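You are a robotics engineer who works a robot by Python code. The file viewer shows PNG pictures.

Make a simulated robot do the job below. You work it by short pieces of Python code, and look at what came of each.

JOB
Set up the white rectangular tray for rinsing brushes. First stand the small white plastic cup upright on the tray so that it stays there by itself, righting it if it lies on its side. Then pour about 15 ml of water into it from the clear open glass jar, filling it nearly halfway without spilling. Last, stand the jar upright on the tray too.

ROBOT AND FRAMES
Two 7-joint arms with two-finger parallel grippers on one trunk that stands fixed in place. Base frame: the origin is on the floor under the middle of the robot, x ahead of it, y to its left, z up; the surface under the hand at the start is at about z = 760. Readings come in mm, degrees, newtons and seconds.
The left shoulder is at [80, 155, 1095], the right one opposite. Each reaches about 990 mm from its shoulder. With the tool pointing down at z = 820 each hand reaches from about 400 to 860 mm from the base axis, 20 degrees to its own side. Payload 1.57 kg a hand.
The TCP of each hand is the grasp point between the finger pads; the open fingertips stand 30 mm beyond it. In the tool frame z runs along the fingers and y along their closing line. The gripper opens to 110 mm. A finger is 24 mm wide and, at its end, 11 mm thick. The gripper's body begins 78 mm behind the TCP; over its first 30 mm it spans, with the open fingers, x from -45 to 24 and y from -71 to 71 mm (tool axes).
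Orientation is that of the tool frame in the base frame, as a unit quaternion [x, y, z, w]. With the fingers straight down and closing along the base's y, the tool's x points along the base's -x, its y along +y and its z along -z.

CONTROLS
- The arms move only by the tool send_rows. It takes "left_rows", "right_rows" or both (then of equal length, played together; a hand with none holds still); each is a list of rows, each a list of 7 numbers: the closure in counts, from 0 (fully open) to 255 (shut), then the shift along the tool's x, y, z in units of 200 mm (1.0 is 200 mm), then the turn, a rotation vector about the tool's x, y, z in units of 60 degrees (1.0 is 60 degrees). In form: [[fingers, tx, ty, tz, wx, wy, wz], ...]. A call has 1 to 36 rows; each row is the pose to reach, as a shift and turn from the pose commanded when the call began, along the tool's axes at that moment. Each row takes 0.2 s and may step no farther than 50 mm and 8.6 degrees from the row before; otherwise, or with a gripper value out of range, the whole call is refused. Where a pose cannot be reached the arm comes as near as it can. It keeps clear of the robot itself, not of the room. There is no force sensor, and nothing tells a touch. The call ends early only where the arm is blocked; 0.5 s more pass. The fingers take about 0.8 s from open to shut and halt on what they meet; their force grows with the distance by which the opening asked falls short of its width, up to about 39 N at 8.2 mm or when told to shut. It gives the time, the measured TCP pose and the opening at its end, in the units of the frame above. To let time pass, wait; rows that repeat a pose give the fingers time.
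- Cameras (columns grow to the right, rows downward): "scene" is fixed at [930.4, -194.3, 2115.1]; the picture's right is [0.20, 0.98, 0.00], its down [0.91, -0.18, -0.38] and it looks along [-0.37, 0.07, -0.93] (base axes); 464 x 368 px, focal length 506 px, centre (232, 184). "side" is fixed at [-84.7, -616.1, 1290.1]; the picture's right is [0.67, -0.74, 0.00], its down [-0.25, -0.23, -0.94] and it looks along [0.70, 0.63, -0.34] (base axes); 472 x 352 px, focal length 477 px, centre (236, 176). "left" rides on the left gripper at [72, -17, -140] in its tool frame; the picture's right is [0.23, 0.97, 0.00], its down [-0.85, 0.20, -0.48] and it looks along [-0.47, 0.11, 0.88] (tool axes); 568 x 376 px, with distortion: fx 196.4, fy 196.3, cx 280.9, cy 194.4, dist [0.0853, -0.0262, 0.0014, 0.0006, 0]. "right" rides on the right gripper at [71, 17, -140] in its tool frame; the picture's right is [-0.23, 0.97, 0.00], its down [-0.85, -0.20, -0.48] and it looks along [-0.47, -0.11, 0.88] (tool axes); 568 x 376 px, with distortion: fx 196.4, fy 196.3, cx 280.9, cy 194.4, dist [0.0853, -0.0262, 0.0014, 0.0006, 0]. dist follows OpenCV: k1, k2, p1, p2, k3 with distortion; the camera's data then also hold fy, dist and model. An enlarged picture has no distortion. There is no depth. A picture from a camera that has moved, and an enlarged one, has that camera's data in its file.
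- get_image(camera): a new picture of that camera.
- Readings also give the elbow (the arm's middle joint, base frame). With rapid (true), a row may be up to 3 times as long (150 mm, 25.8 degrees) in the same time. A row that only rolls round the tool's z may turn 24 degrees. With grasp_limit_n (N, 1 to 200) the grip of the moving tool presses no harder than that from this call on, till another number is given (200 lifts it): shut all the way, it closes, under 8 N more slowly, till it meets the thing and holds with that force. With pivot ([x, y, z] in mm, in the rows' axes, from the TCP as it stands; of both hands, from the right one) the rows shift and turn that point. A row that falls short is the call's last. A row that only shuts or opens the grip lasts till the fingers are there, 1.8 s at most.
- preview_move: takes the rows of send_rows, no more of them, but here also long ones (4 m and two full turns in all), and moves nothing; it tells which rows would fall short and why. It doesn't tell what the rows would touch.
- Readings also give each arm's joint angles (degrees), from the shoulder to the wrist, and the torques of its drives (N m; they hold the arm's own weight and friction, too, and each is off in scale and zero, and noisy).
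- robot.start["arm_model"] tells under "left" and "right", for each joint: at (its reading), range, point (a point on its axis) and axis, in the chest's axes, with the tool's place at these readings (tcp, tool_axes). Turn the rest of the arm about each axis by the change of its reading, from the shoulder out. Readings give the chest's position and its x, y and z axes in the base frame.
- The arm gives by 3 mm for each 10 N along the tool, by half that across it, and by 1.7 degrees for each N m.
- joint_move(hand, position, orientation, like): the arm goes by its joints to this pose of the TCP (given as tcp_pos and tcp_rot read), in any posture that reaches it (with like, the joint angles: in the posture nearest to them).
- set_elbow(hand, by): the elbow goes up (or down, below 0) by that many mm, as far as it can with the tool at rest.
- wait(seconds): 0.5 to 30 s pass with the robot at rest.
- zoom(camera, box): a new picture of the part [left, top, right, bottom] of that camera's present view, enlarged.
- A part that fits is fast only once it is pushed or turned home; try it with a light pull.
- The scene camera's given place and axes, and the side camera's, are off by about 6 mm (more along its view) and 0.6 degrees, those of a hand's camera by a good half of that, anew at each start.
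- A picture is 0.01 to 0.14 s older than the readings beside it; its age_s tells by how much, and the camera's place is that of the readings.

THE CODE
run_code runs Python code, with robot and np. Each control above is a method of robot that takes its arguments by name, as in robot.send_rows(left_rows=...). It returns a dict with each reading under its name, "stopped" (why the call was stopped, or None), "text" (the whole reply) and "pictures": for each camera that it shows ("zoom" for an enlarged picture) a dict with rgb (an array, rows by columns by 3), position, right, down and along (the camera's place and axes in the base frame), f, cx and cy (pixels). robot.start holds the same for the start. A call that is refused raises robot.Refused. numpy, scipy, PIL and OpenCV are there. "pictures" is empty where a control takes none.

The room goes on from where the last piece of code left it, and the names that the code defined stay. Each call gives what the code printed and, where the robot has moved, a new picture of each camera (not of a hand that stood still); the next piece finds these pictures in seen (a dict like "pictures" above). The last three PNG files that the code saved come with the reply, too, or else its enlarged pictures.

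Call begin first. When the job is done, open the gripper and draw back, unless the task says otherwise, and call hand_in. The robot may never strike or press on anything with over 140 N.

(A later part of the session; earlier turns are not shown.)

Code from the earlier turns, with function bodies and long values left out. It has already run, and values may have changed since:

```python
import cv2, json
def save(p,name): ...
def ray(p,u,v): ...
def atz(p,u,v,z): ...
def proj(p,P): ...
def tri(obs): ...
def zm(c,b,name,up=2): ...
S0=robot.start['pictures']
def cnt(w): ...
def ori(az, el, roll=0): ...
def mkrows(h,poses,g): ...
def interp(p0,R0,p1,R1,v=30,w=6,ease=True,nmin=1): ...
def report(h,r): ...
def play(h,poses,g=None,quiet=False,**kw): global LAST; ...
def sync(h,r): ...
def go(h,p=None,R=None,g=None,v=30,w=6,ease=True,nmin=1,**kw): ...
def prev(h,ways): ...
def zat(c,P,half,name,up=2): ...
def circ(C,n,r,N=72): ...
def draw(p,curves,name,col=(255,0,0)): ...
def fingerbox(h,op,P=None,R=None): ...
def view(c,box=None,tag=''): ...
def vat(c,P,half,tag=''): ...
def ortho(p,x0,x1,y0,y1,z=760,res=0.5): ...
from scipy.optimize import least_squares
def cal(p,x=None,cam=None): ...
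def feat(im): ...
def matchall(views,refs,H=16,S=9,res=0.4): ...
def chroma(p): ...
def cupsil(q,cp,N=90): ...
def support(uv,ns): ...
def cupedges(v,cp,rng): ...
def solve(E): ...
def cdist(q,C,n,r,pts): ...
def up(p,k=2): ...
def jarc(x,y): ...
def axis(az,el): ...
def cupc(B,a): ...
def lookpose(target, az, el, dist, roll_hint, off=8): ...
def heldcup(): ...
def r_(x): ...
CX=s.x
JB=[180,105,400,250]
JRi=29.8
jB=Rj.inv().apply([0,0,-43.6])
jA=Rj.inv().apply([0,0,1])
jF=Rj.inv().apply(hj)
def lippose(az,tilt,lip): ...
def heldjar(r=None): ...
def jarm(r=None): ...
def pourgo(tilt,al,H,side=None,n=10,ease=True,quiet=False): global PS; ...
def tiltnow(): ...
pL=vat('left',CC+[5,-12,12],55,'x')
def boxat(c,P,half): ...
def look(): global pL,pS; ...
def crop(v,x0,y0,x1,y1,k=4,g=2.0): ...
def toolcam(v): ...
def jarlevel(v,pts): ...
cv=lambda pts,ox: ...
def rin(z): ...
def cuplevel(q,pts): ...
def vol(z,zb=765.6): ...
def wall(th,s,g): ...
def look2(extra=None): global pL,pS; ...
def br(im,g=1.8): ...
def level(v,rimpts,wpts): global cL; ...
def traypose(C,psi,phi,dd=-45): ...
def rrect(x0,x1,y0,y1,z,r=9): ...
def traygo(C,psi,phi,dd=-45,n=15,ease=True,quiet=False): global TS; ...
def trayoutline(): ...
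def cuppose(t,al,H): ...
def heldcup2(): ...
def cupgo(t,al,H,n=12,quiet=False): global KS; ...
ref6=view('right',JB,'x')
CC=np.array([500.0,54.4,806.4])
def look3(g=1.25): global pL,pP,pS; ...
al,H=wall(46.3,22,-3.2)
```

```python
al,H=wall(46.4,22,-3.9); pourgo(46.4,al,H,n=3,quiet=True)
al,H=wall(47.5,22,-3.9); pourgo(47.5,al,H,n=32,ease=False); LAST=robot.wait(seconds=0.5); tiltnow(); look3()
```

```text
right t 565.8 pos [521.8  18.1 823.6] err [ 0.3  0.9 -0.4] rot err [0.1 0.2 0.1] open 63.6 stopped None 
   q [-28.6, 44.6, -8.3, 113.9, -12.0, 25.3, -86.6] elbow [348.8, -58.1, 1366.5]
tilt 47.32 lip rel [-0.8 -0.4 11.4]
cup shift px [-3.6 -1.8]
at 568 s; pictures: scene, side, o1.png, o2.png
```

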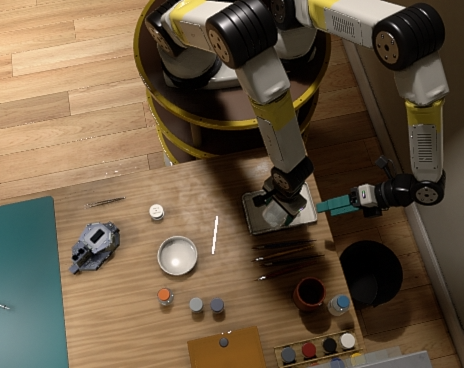

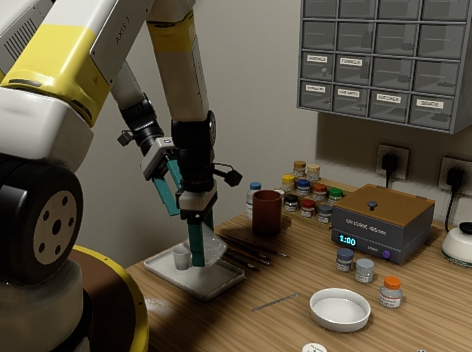

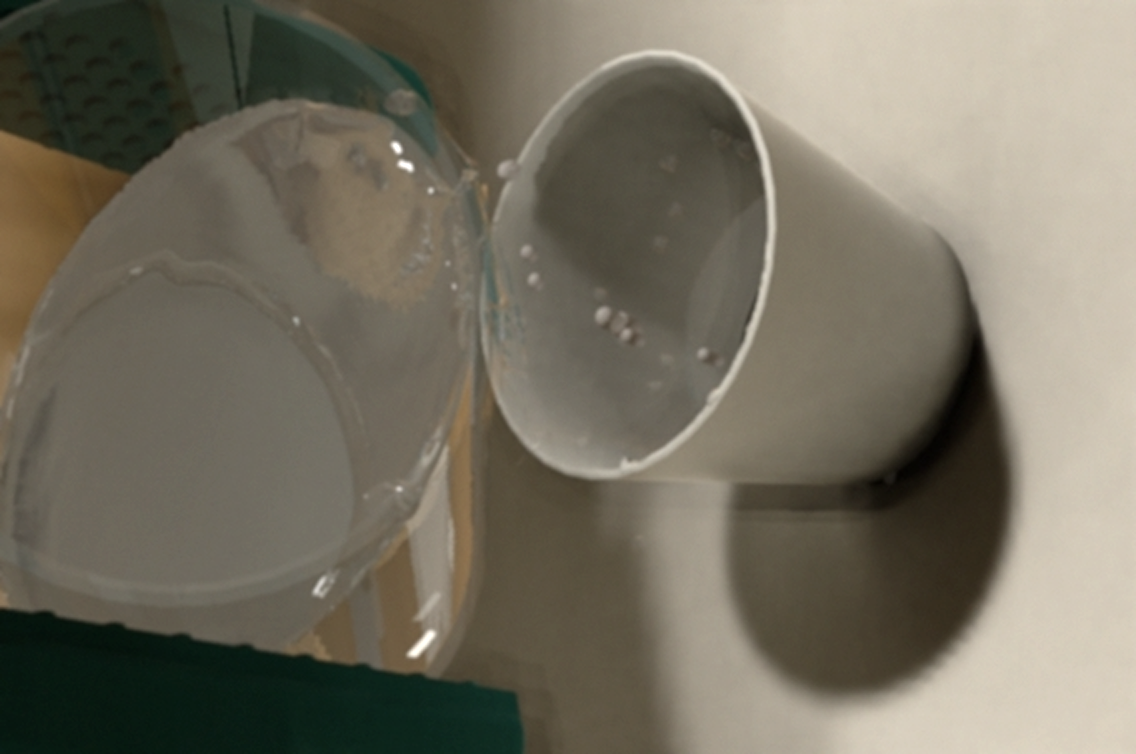

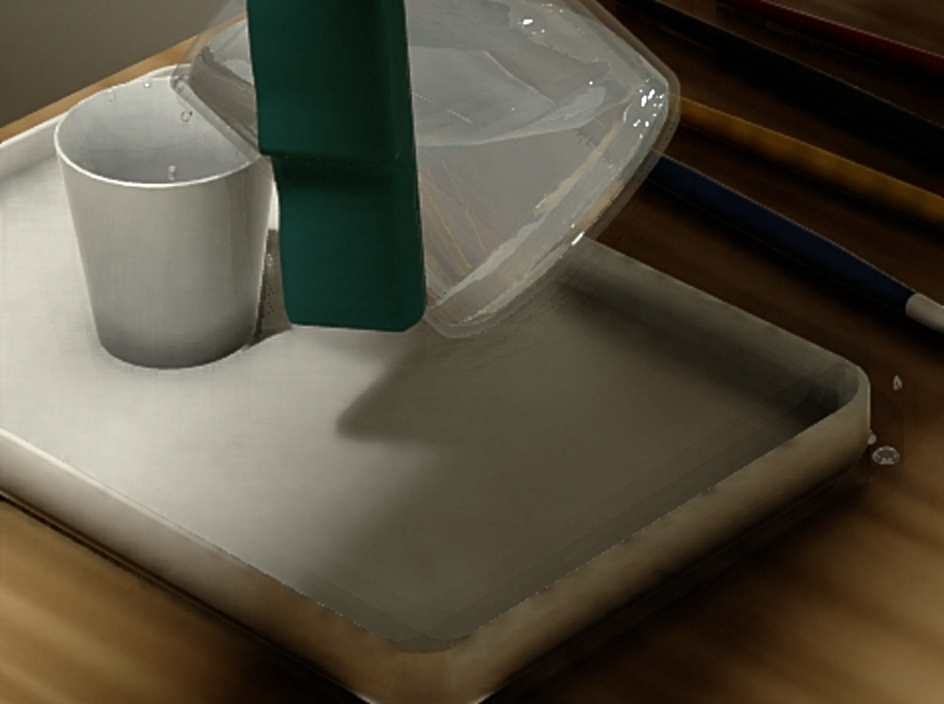

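```python
level(pL,[(490,310),(776,220),(657,50),(603,479),(535,150),(738,88),(720,395),(520,435)],[(685,330),(697,270),(722,228),(760,198)])
al,H=wall(48.4,22,-4.2); pourgo(48.4,al,H,n=26,ease=False); LAST=robot.wait(seconds=1.0); tiltnow(); look3()
```

```text
rim [498.8  54.6 805.9] 0.6 depth below rim 27.1 0.53 ml 9.4
right t 577.1 pos [521.9  17.6 823.6] err [ 0.7 -0.  -0.6] rot err [ 0.1 -0.1  0. ] open 63.6 stopped None 
   q [-29.9, 44.7, -9.4, 114.2, -12.5, 24.9, -85.6] elbow [346.6, -48.9, 1368.6]
tilt 48.38 lip rel [-1.4 -0.6 10.9]
cup shift px [-1.   0.2]
at 580 s; pictures: scene, side, o1.png, o2.png
```

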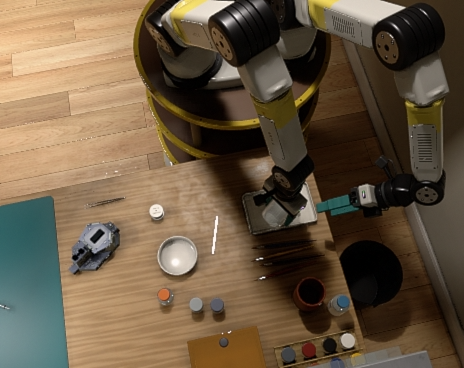

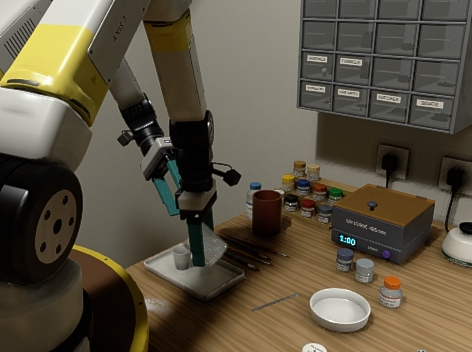

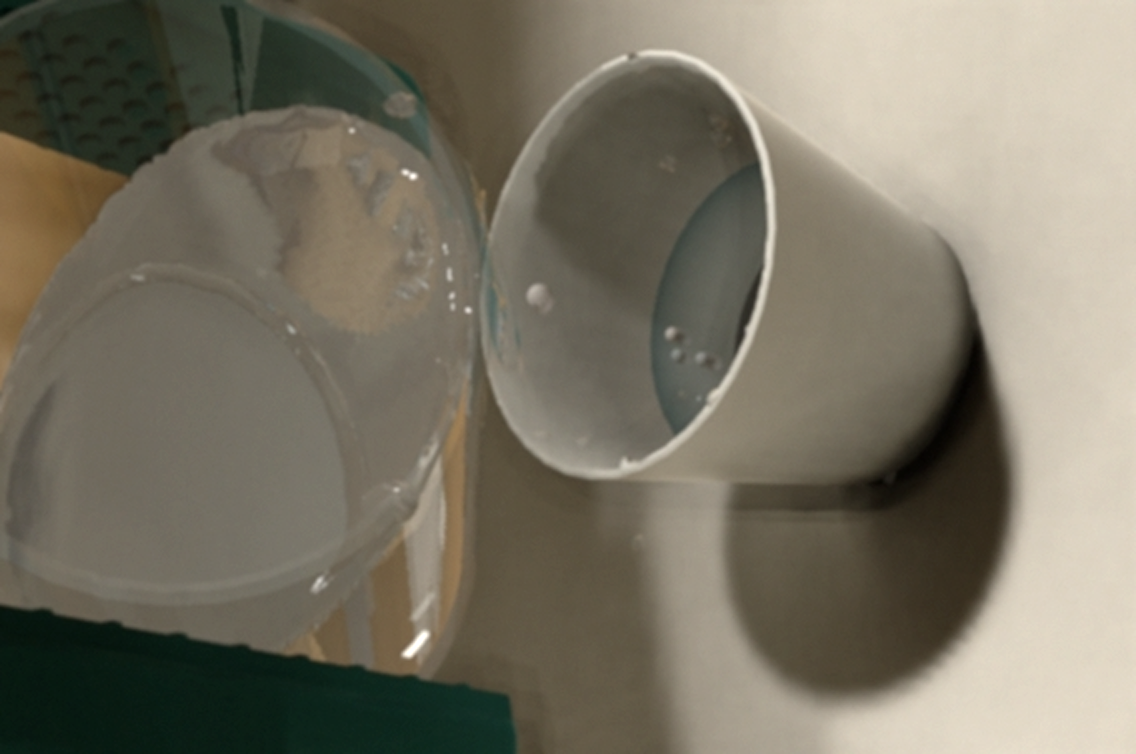

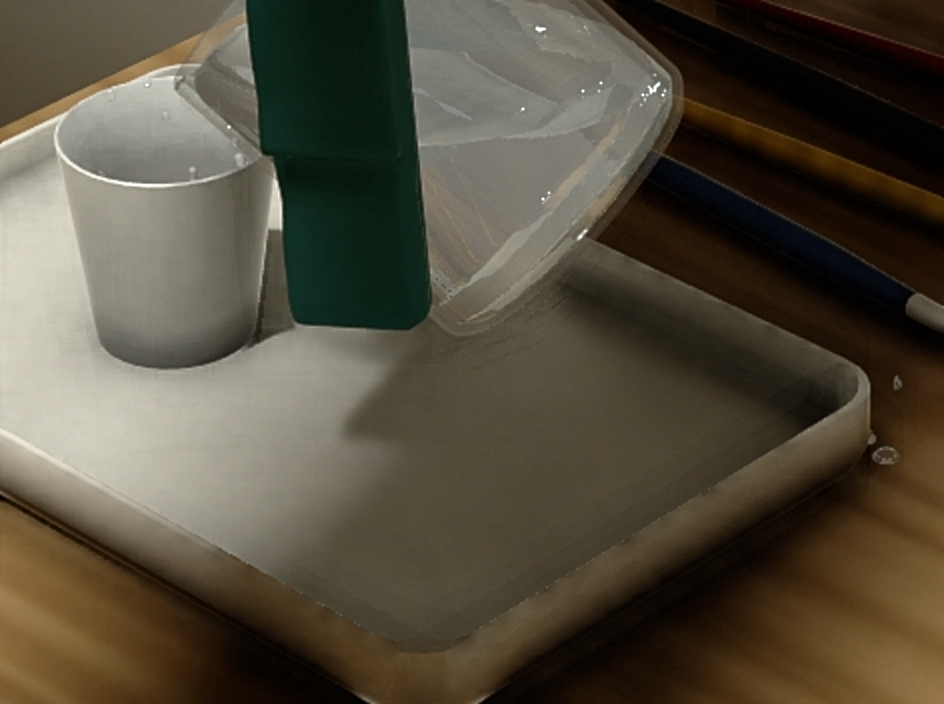

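```python
pLprev=pL
al,H=wall(44,22,-3.7); pourgo(44,al,H,n=7); LAST=robot.wait(seconds=3.0); tiltnow(); look3()
level(pLprev,[(483,310),(776,220),(657,50),(603,479),(535,140),(738,88),(720,395),(520,435)],[(650,335),(665,260),(705,200),(755,165),(665,415)])
```

```text
right t 584.0 pos [522.6  16.6 823.2] err [0.5 0.4 0.5] rot err [ 0.  -0.1 -0.2] open 63.6 stopped None 
   q [-23.7, 44.4, -4.6, 113.6, -10.5, 25.5, -89.9] elbow [359.3, -77.6, 1362.6]
tilt 44.02 lip rel [-2.2 -0.8 13.6]
cup shift px [-1.1 -0.1]
rim [499.   55.7 807.4] 0.4 depth below rim 22.5 0.31 ml 13.1
at 587 s; pictures: scene, right, side, o1.png, o2.png
```

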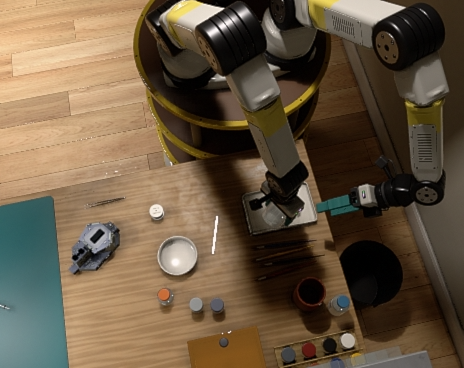

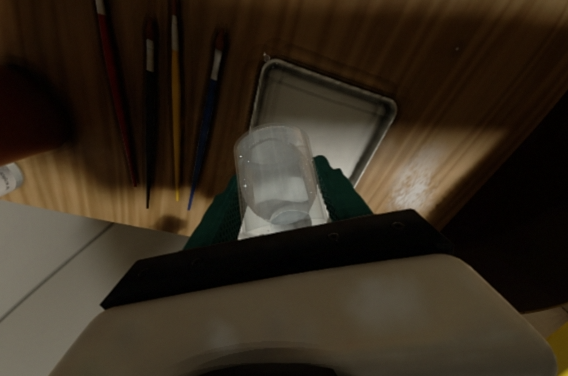

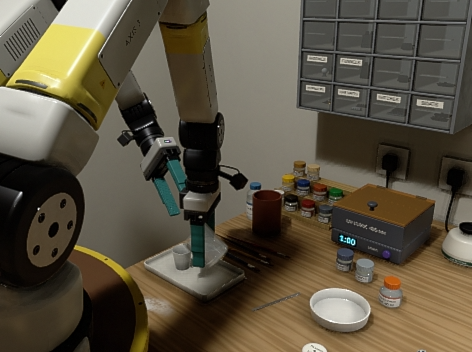

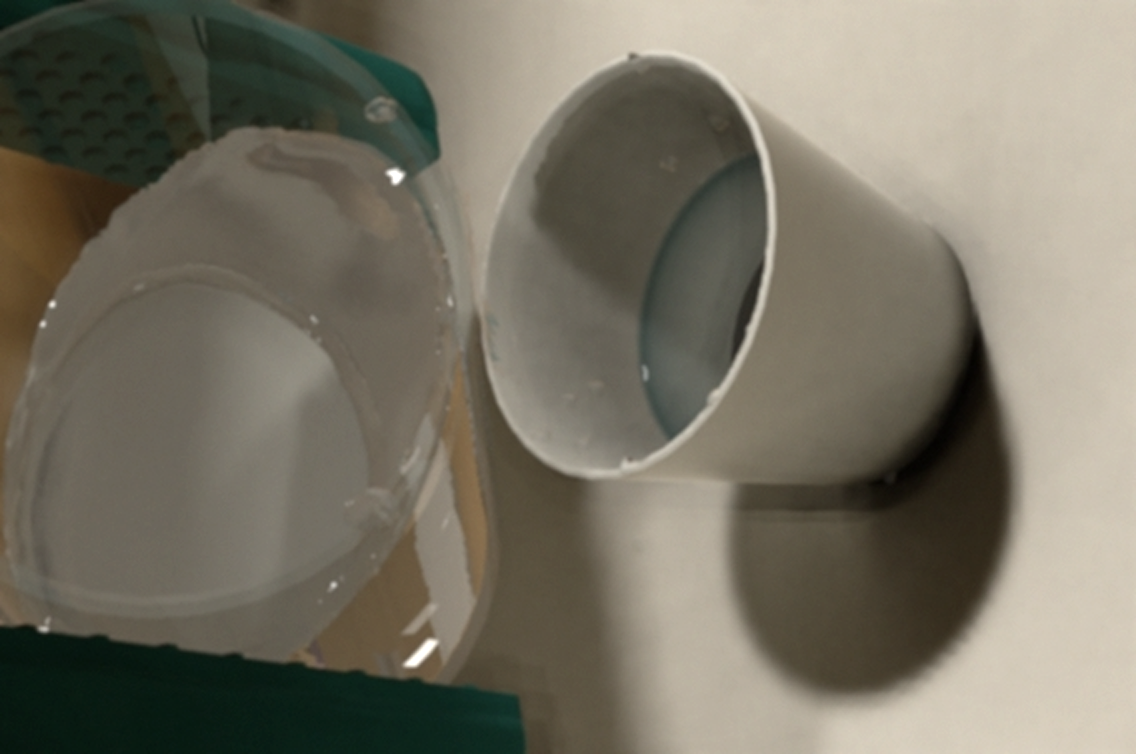

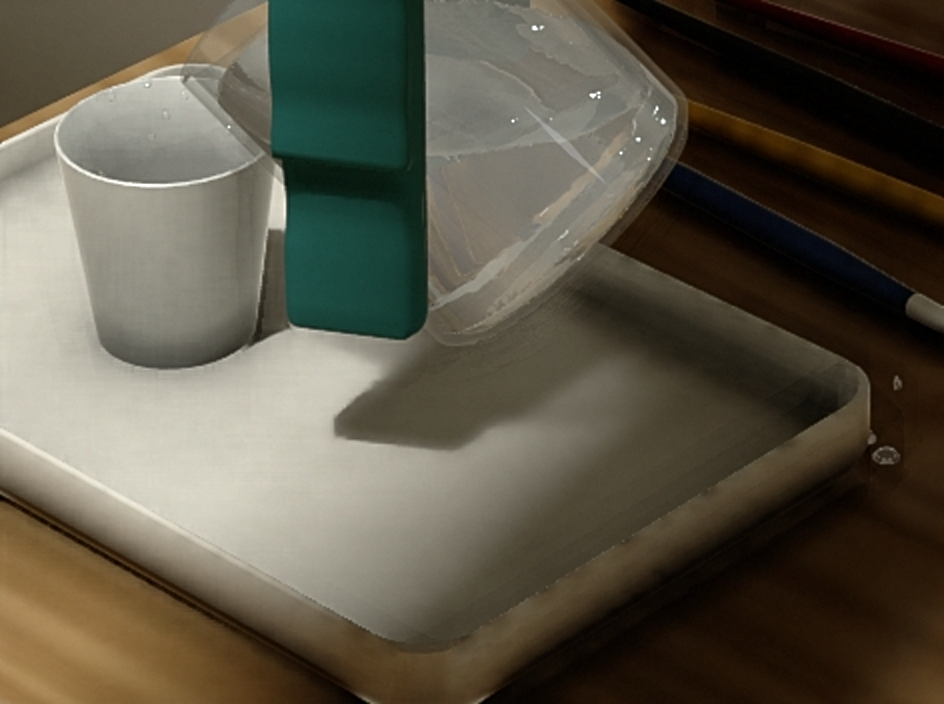

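```python
level(pL,[(483,310),(776,220),(657,50),(603,479),(535,140),(738,88),(720,395),(520,435)],[(638,335),(655,255),(695,192),(752,154),(655,415)])
al,H=wall(40,22,4); pourgo(40,al,H,n=6,quiet=True); LAST=robot.wait(seconds=1)
pourgo(0,-38,70,n=22); LAST=robot.wait(seconds=4); tiltnow()
ref7=view('right',JB,'x')
pl,Rl=lookpose([CX[0],CX[1],795],90,62,320,[-1,0,0]); go('left',pl,Rl,v=20); robot.wait(seconds=0.5)
pT=vat('left',CC+[0,0,-15],47,'x'); save(br(up(pT)['rgb'],1.2),'o1.png')
save(br(np.hstack([cv2.resize(v['rgb'][30:350,120:400],None,fx=2.5,fy=2.5,interpolation=cv2.INTER_CUBIC) for v in (ref6,ref7)]),1.6),'o3.png')
```

```text
rim [499.   55.7 807.4] 0.4 depth below rim 20.7 0.11 ml 14.6
right t 594.9 pos [535.3  -4.9 850.3] err [0.2 1.5 0.7] rot err [-0.  -0.   0.4] open 63.6 stopped None 
   q [20.6, 55.6, 27.6, 98.4, 8.9, 52.6, -125.0] elbow [406.8, -292.6, 1268.5]
tilt 0.13 lip rel [-37.3   0.4  70.2]
left t 600.5 pos [550.9 152.2 940.1] err [-0.2  1.3  1.8] rot err [ 0.  -0.1  0. ] open 59.4 stopped None 
   q [-2.5, 34.4, -18.3, 104.6, 31.1, 59.4, -35.4] elbow [333.2, 206.2, 1392.6]
at 601 s; pictures: scene, right, left, side, o1.png, o3.png
```

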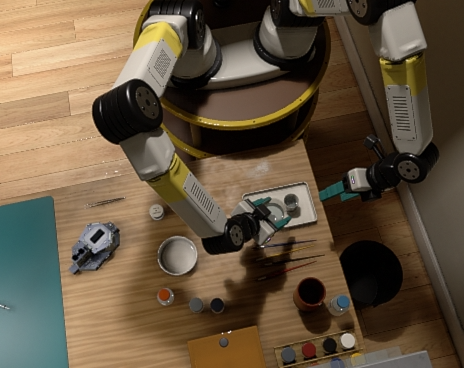

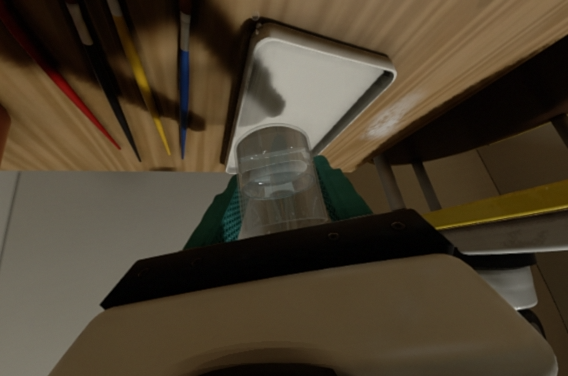

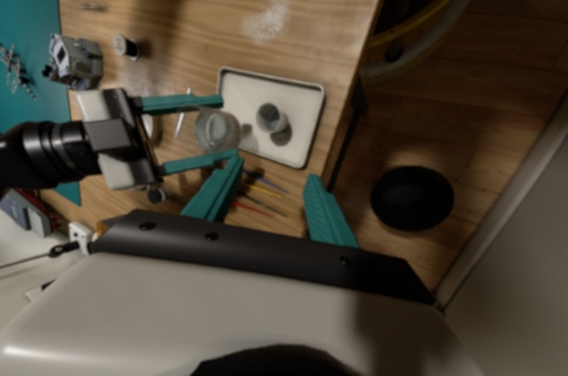

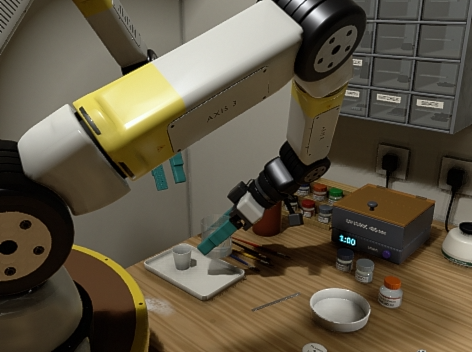

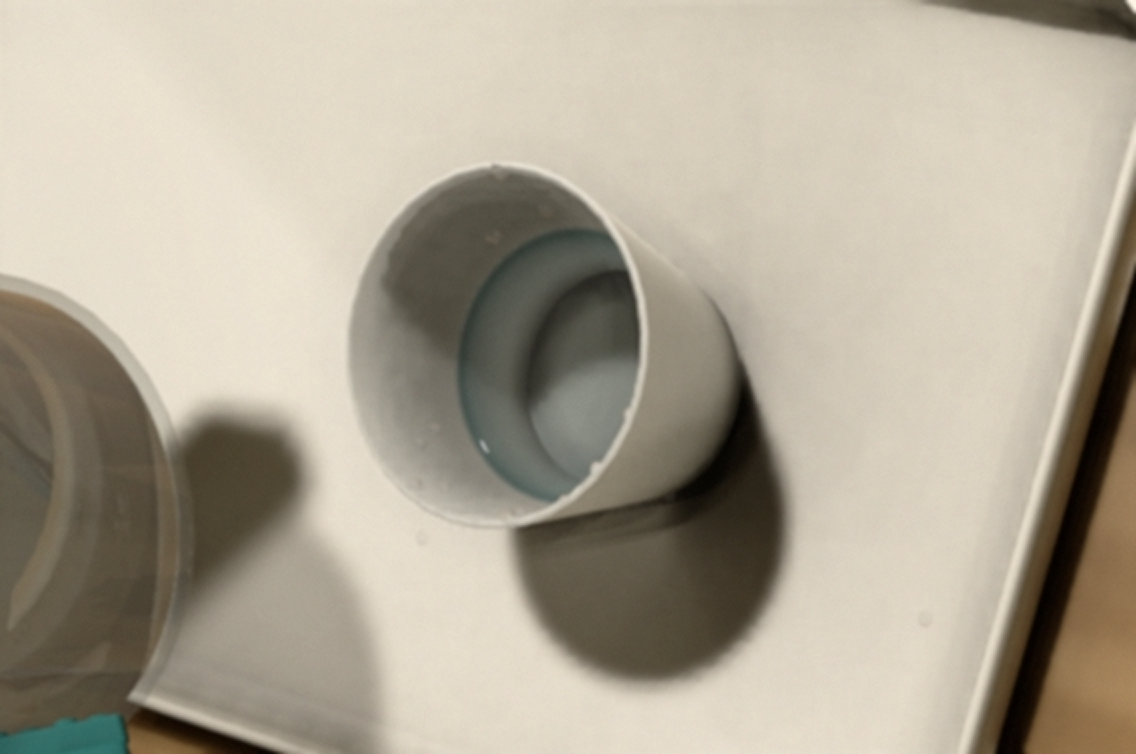

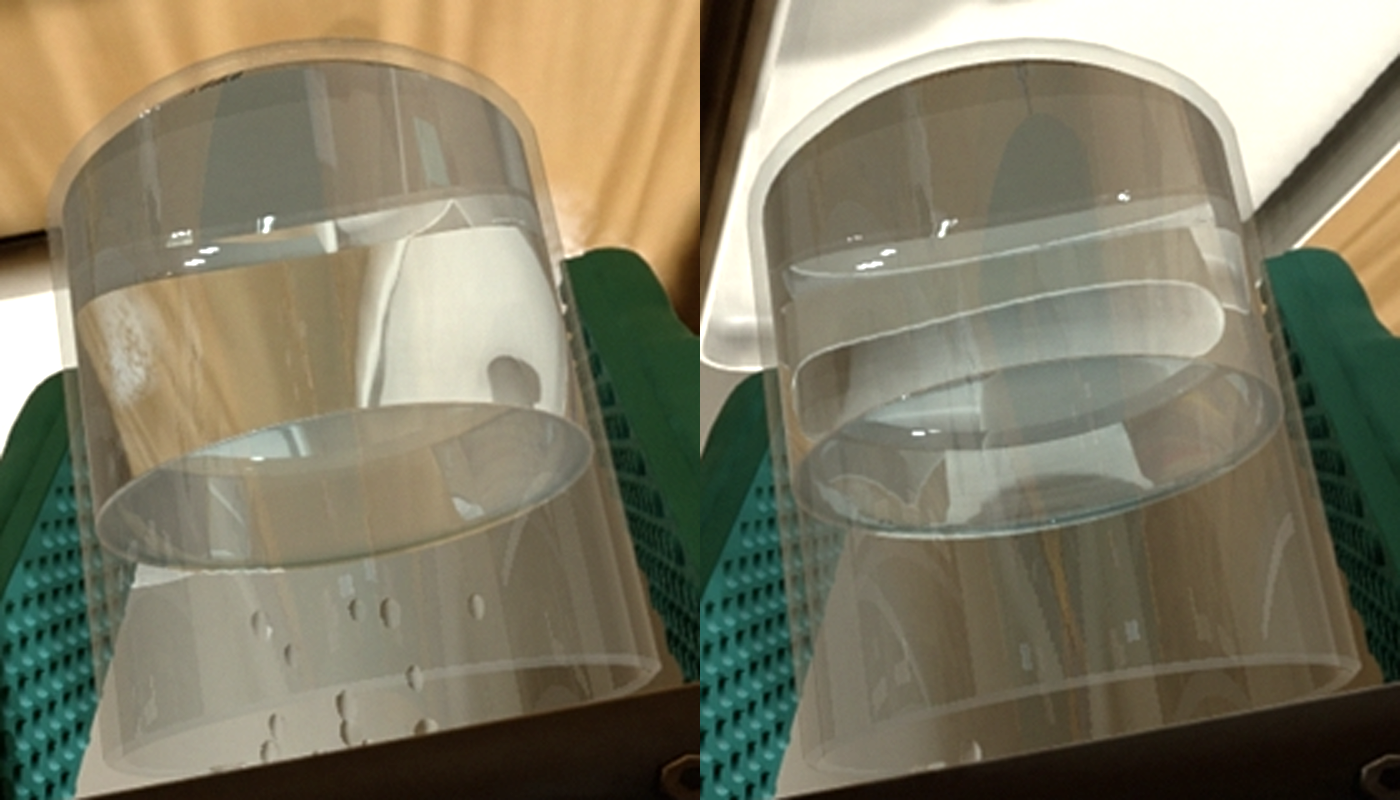

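```python
level(pT,[(347,355),(649,325),(500,161),(497,528),(392,218),(598,202),(603,468),(385,466)],[(457,378),(475,300),(520,250),(575,229),(478,452),(545,498)])
np.set_printoptions(precision=2,suppress=True)
def jl(v,pts,off):
    q=toolcam(v); pts=np.array(pts,float)
    s=least_squares(lambda x:cdist(q,jB+jA*x[0]+jF*off[0]+np.cross(jA,jF)*off[1],jA,JRi,pts),[43]); return s.x[0],s.fun
a=jl(ref6,cv([(96,535),(594,447),(300,416),(450,402),(230,571),(400,551),(180,463)],0),(-1.4,-0.6))
b=jl(ref7,cv([(792,495),(1282,405),(1000,371),(1140,354),(930,539),(1100,517),(880,412)],700),(-1.4,-0.6))
print(a,b,'ml out of jar %.1f'%((a[0]-b[0])*np.pi*JRi**2/1000))
np.set_printoptions(precision=1,suppress=True)
```

```text
rim [498.2  56.6 805.2] 0.27 depth below rim 20.9 0.48 ml 14.5
(np.float64(46.609837261742726), array([ 0.47,  0.3 ,  0.56,  0.07, -0.06, -0.01, -0.57])) (np.float64(41.56926998037973), array([ 0.4 , -0.  ,  0.19,  0.38,  0.23,  0.09, -0.26])) ml out of jar 14.1
at 601 s; pictures: none, as the robot has not moved
```

```python
go('left',[540,230,1000],v=20,quiet=True)
JF=np.array([500,-16,0.]); Rf=ori(90,45)
go('right',JF+[0,0,846],Rf,v=8,w=3)
go('right',JF+[0,0,813],Rf,v=6); LAST=robot.wait(seconds=0.7); t0=np.array(LAST['right_joint torques'])
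p=vat('left',JF+[0,20,790],70,'x'); save(br(up(p)['rgb'],1.2),'o1.png')
for z in (809.5,807.5,806):
    go('right',JF+[0,0,z],Rf,nmin=4); LAST=robot.wait(seconds=0.7); print(np.array(LAST['right_joint torques'])-t0)
p=vat('side',JF+[0,20,790],55,'x'); save(br(up(p)['rgb'],1.3),'o2.png')
```

```text
right t 606.9 pos [500.2 -15.3 845.7] err [ 0.2  0.7 -0.3] rot err [0.1 0.  0.4] open 63.6 stopped None 
   q [34.8, 50.1, 35.0, 122.4, 25.9, 21.7, -124.4] elbow [357.3, -354.5, 1293.1]
right t 608.9 pos [500.6 -14.5 812.1] err [ 0.6  1.5 -0.9] rot err [-0.1  0.2 -0. ] open 63.6 stopped None 
   q [35.1, 55.2, 34.2, 121.1, 24.6, 18.6, -125.9] elbow [372.6, -362.0, 1261.1]
right t 610.6 pos [499.8 -16.2 809.9] err [-0.2 -0.2  0.4] rot err [-0.1  0.2 -0. ] open 63.6 stopped None 
   q [35.2, 55.8, 34.1, 121.1, 24.4, 18.2, -126.1] elbow [372.6, -361.6, 1256.5]
[-0.   0.3  0.  -0.1 -0.  -0.   0. ]
right t 612.3 pos [501.4 -15.3 807. ] err [ 1.4  0.7 -0.5] rot err [-0.1  0.2 -0. ] open 63.6 stopped None 
   q [35.2, 56.0, 34.0, 120.9, 24.3, 18.2, -126.2] elbow [375.0, -362.7, 1257.8]
[-0.1  0.2 -0.1  0.1 -0.   0.   0. ]
right t 613.9 pos [500.2 -17.1 807.3] err [ 0.2 -1.1  1.3] rot err [ 0.1 -0.   0. ] open 63.6 stopped None 
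   q [35.3, 56.2, 34.0, 120.9, 24.2, 18.0, -126.3] elbow [371.9, -364.5, 1254.6]
[ 0.5  1.4 -2.   0.1 -0.2 -0.2  0.1]
at 615 s; pictures: scene, right, left, side, o1.png, o2.png
```

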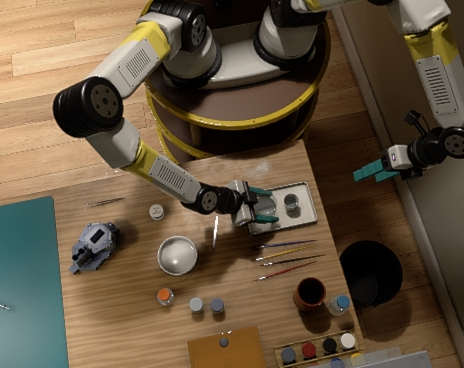

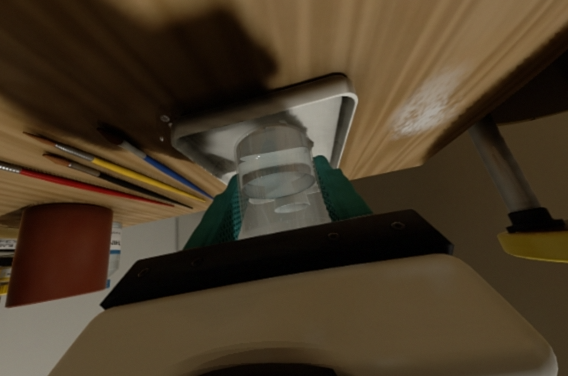

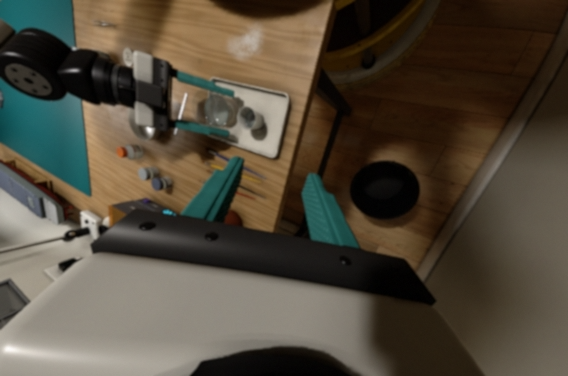

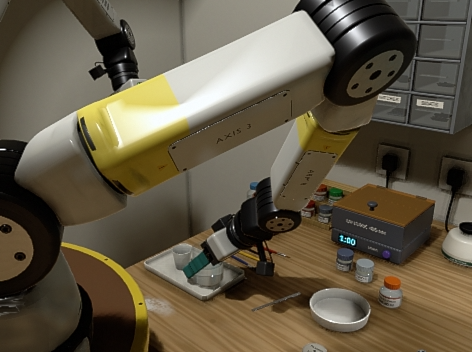

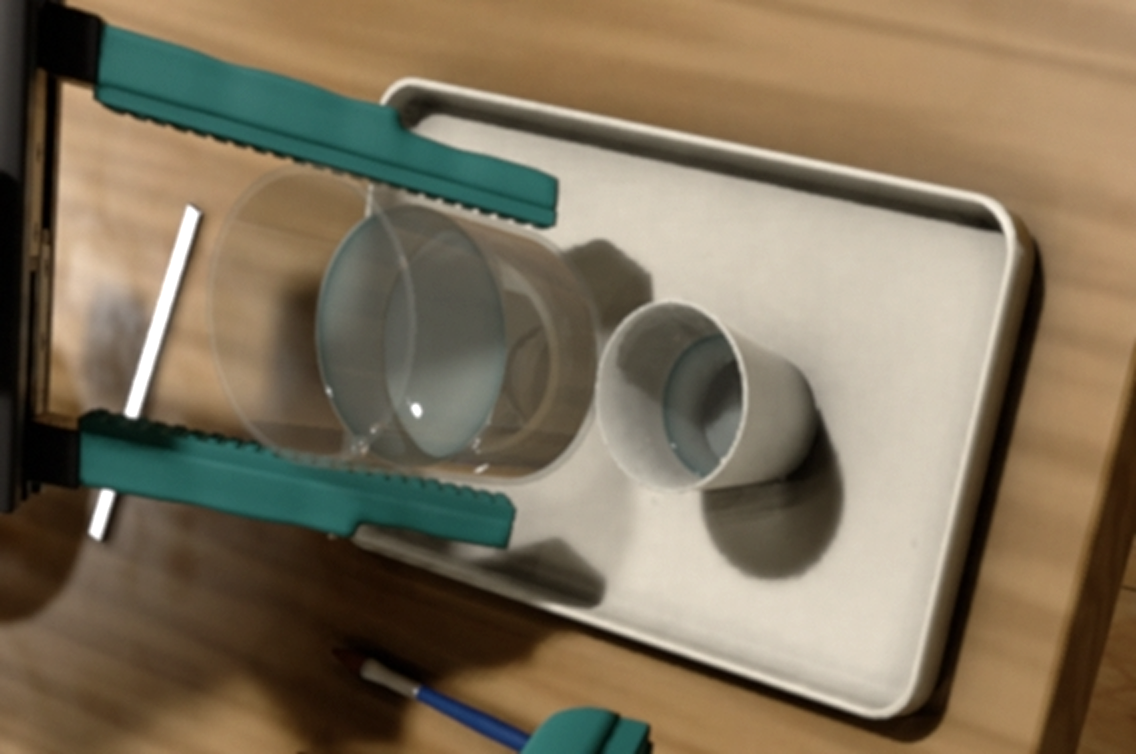

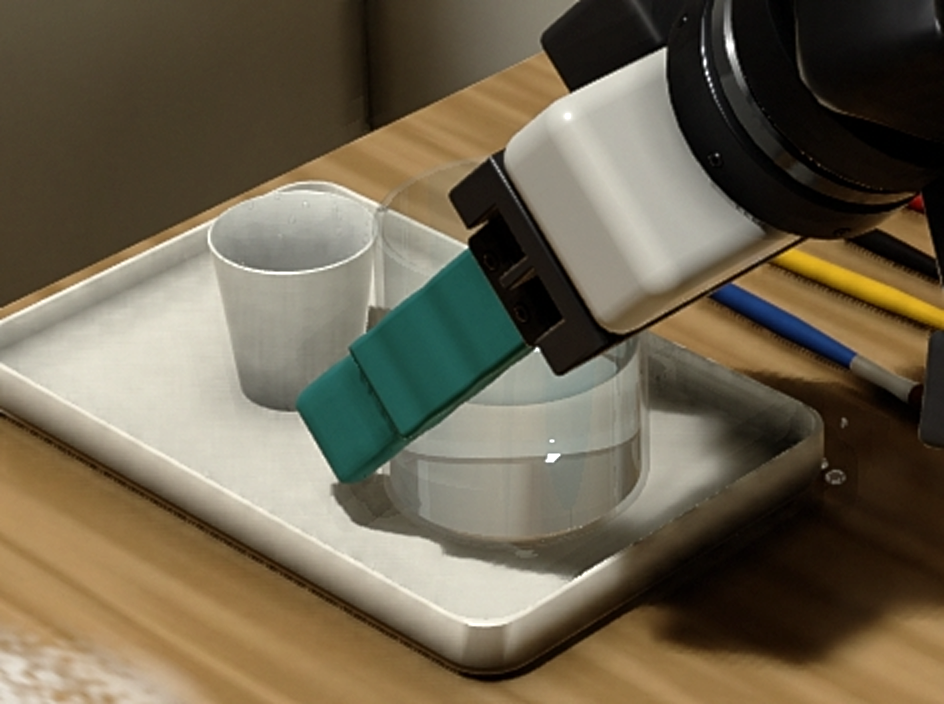

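```python
go('right',g=cnt(70),quiet=True); go('right',g=cnt(84),quiet=True); robot.wait(seconds=0.6)
zf=Rf.apply([0,0,1])
go('right',JF+[0,0,807]-zf*80+[0,0,20],Rf,v=10,quiet=True)
go('right',[490,-150,1000],ori(60,65),g=0,v=20,quiet=True)
go('right',[440,-280,1150],ori(10,88),v=30)
go('left',[500,220,1150],ori(0,90),g=0,v=25,w=5)
LAST=robot.wait(seconds=4)
p=vat('side',[500,20,790],70,'x'); save(br(up(p)['rgb'],1.25),'o1.png')
p=vat('scene',[480,-30,770],65,'x'); save(br(up(p)['rgb'],1.15),'o2.png')
now=robot.get_image(camera='scene')['pictures']['scene']['rgb']
save(np.hstack([cv2.resize(im[140:,:400],None,fx=2,fy=2,interpolation=cv2.INTER_CUBIC) for im in (S0['scene']['rgb'],now)]),'o3.png')
```

```text
right t 625.8 pos [ 441.1 -278.9 1151.1] err [1.1 1.1 1.1] rot err [-0.1  0.   0.1] open 109.4 stopped None 
   q [27.7, -3.5, 14.6, 112.5, -7.9, 66.9, -20.4] elbow [97.9, -214.4, 1485.1]
left t 628.2 pos [ 500.2  221.5 1150.6] err [0.2 1.5 0.6] rot err [-0.1  0.  -0. ] open 109.2 stopped None 
   q [-21.5, 6.2, -26.2, 104.0, -6.7, 69.8, -2.2] elbow [157.4, 204.7, 1476.4]
at 632 s; pictures: scene, right, left, side, o1.png, o2.png, o3.png
```

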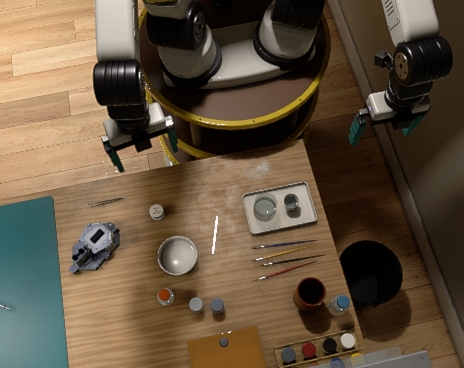

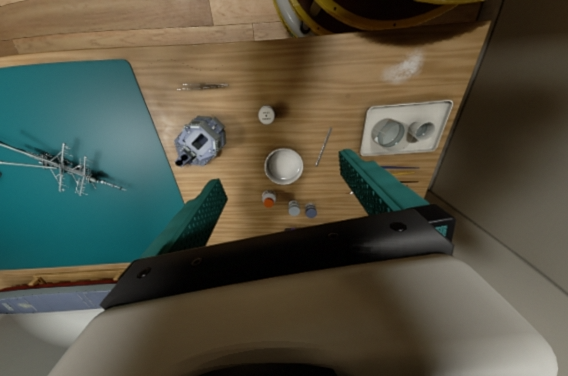

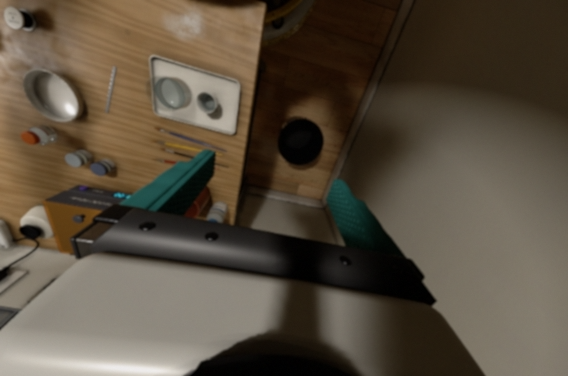

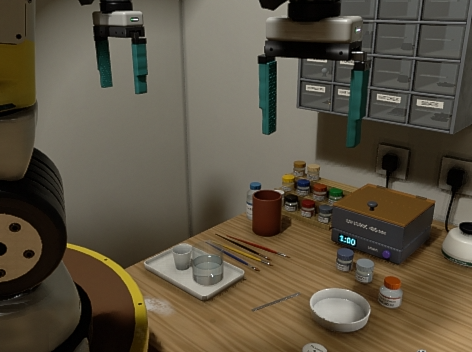

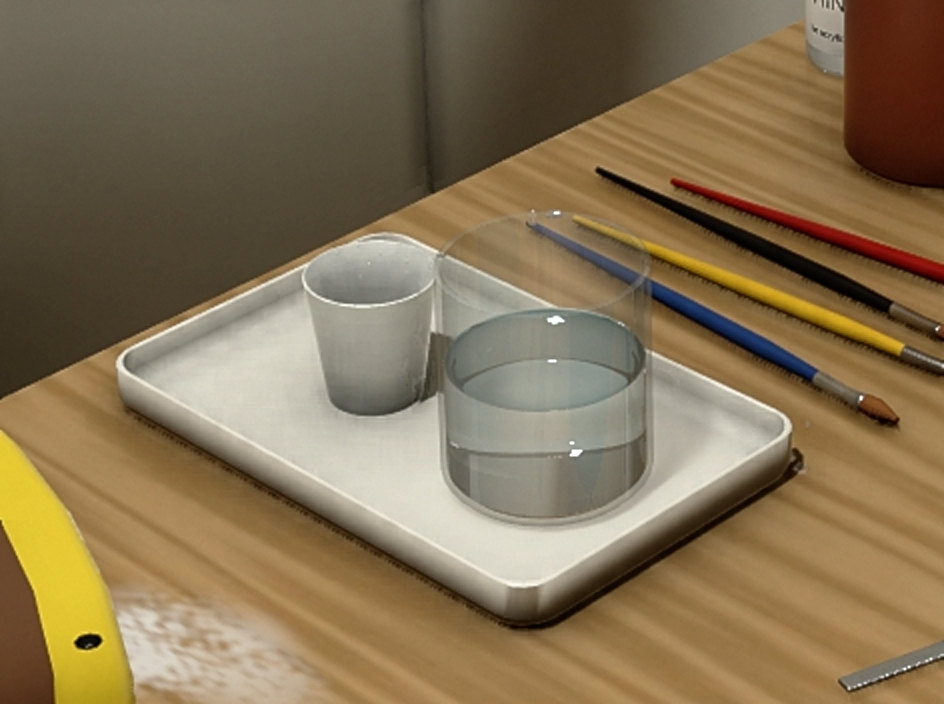

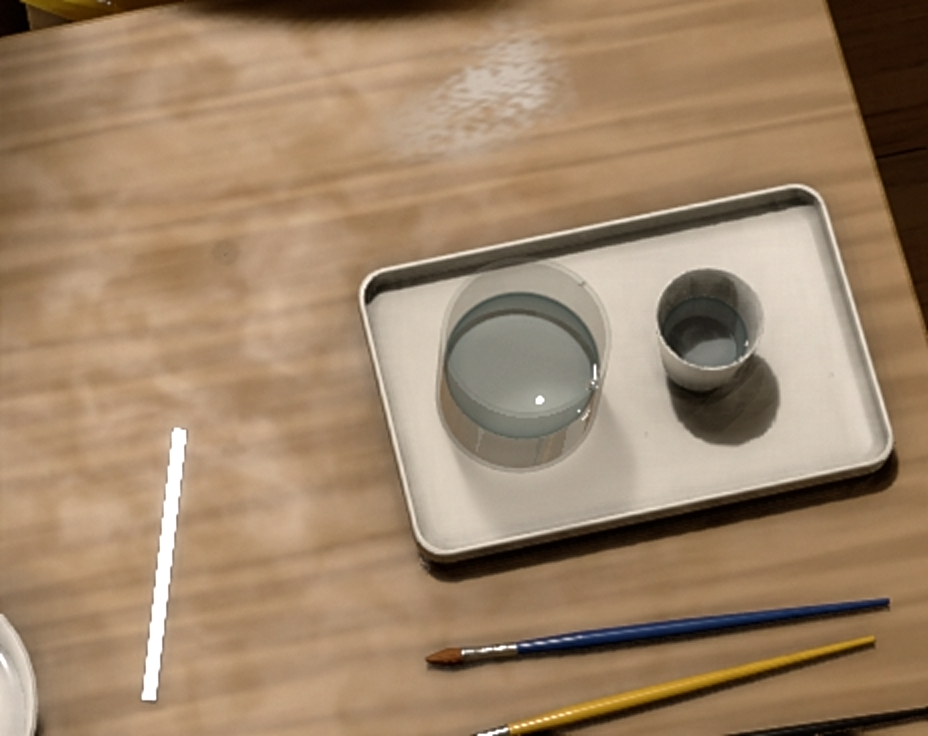

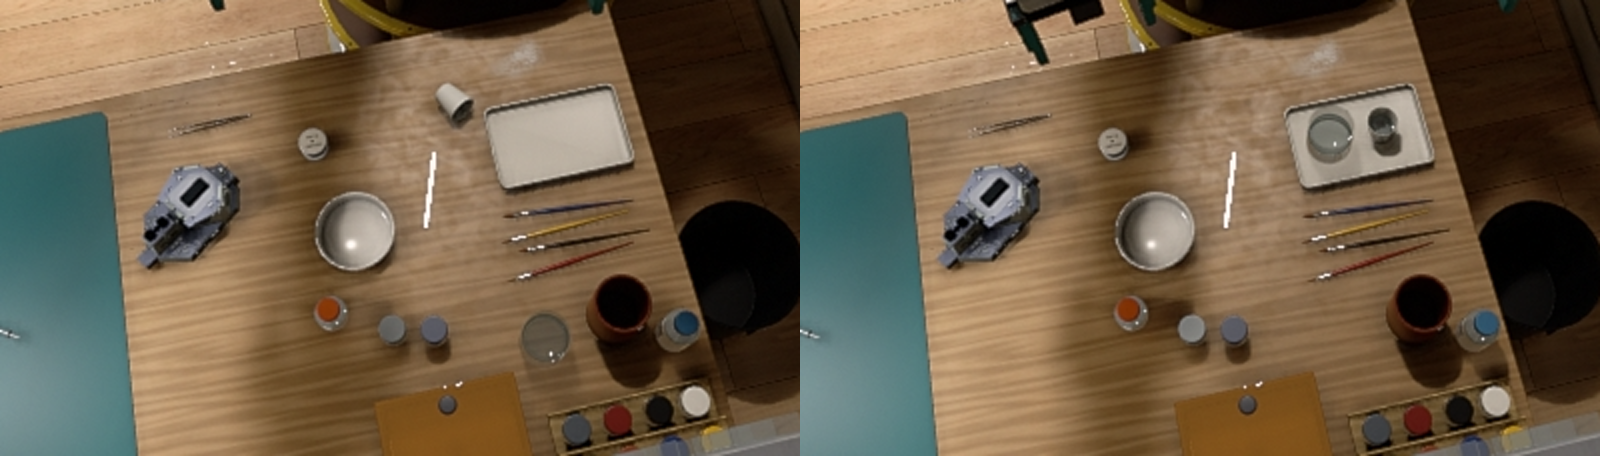

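Request:
hand_in()

```text
Handed in.
```

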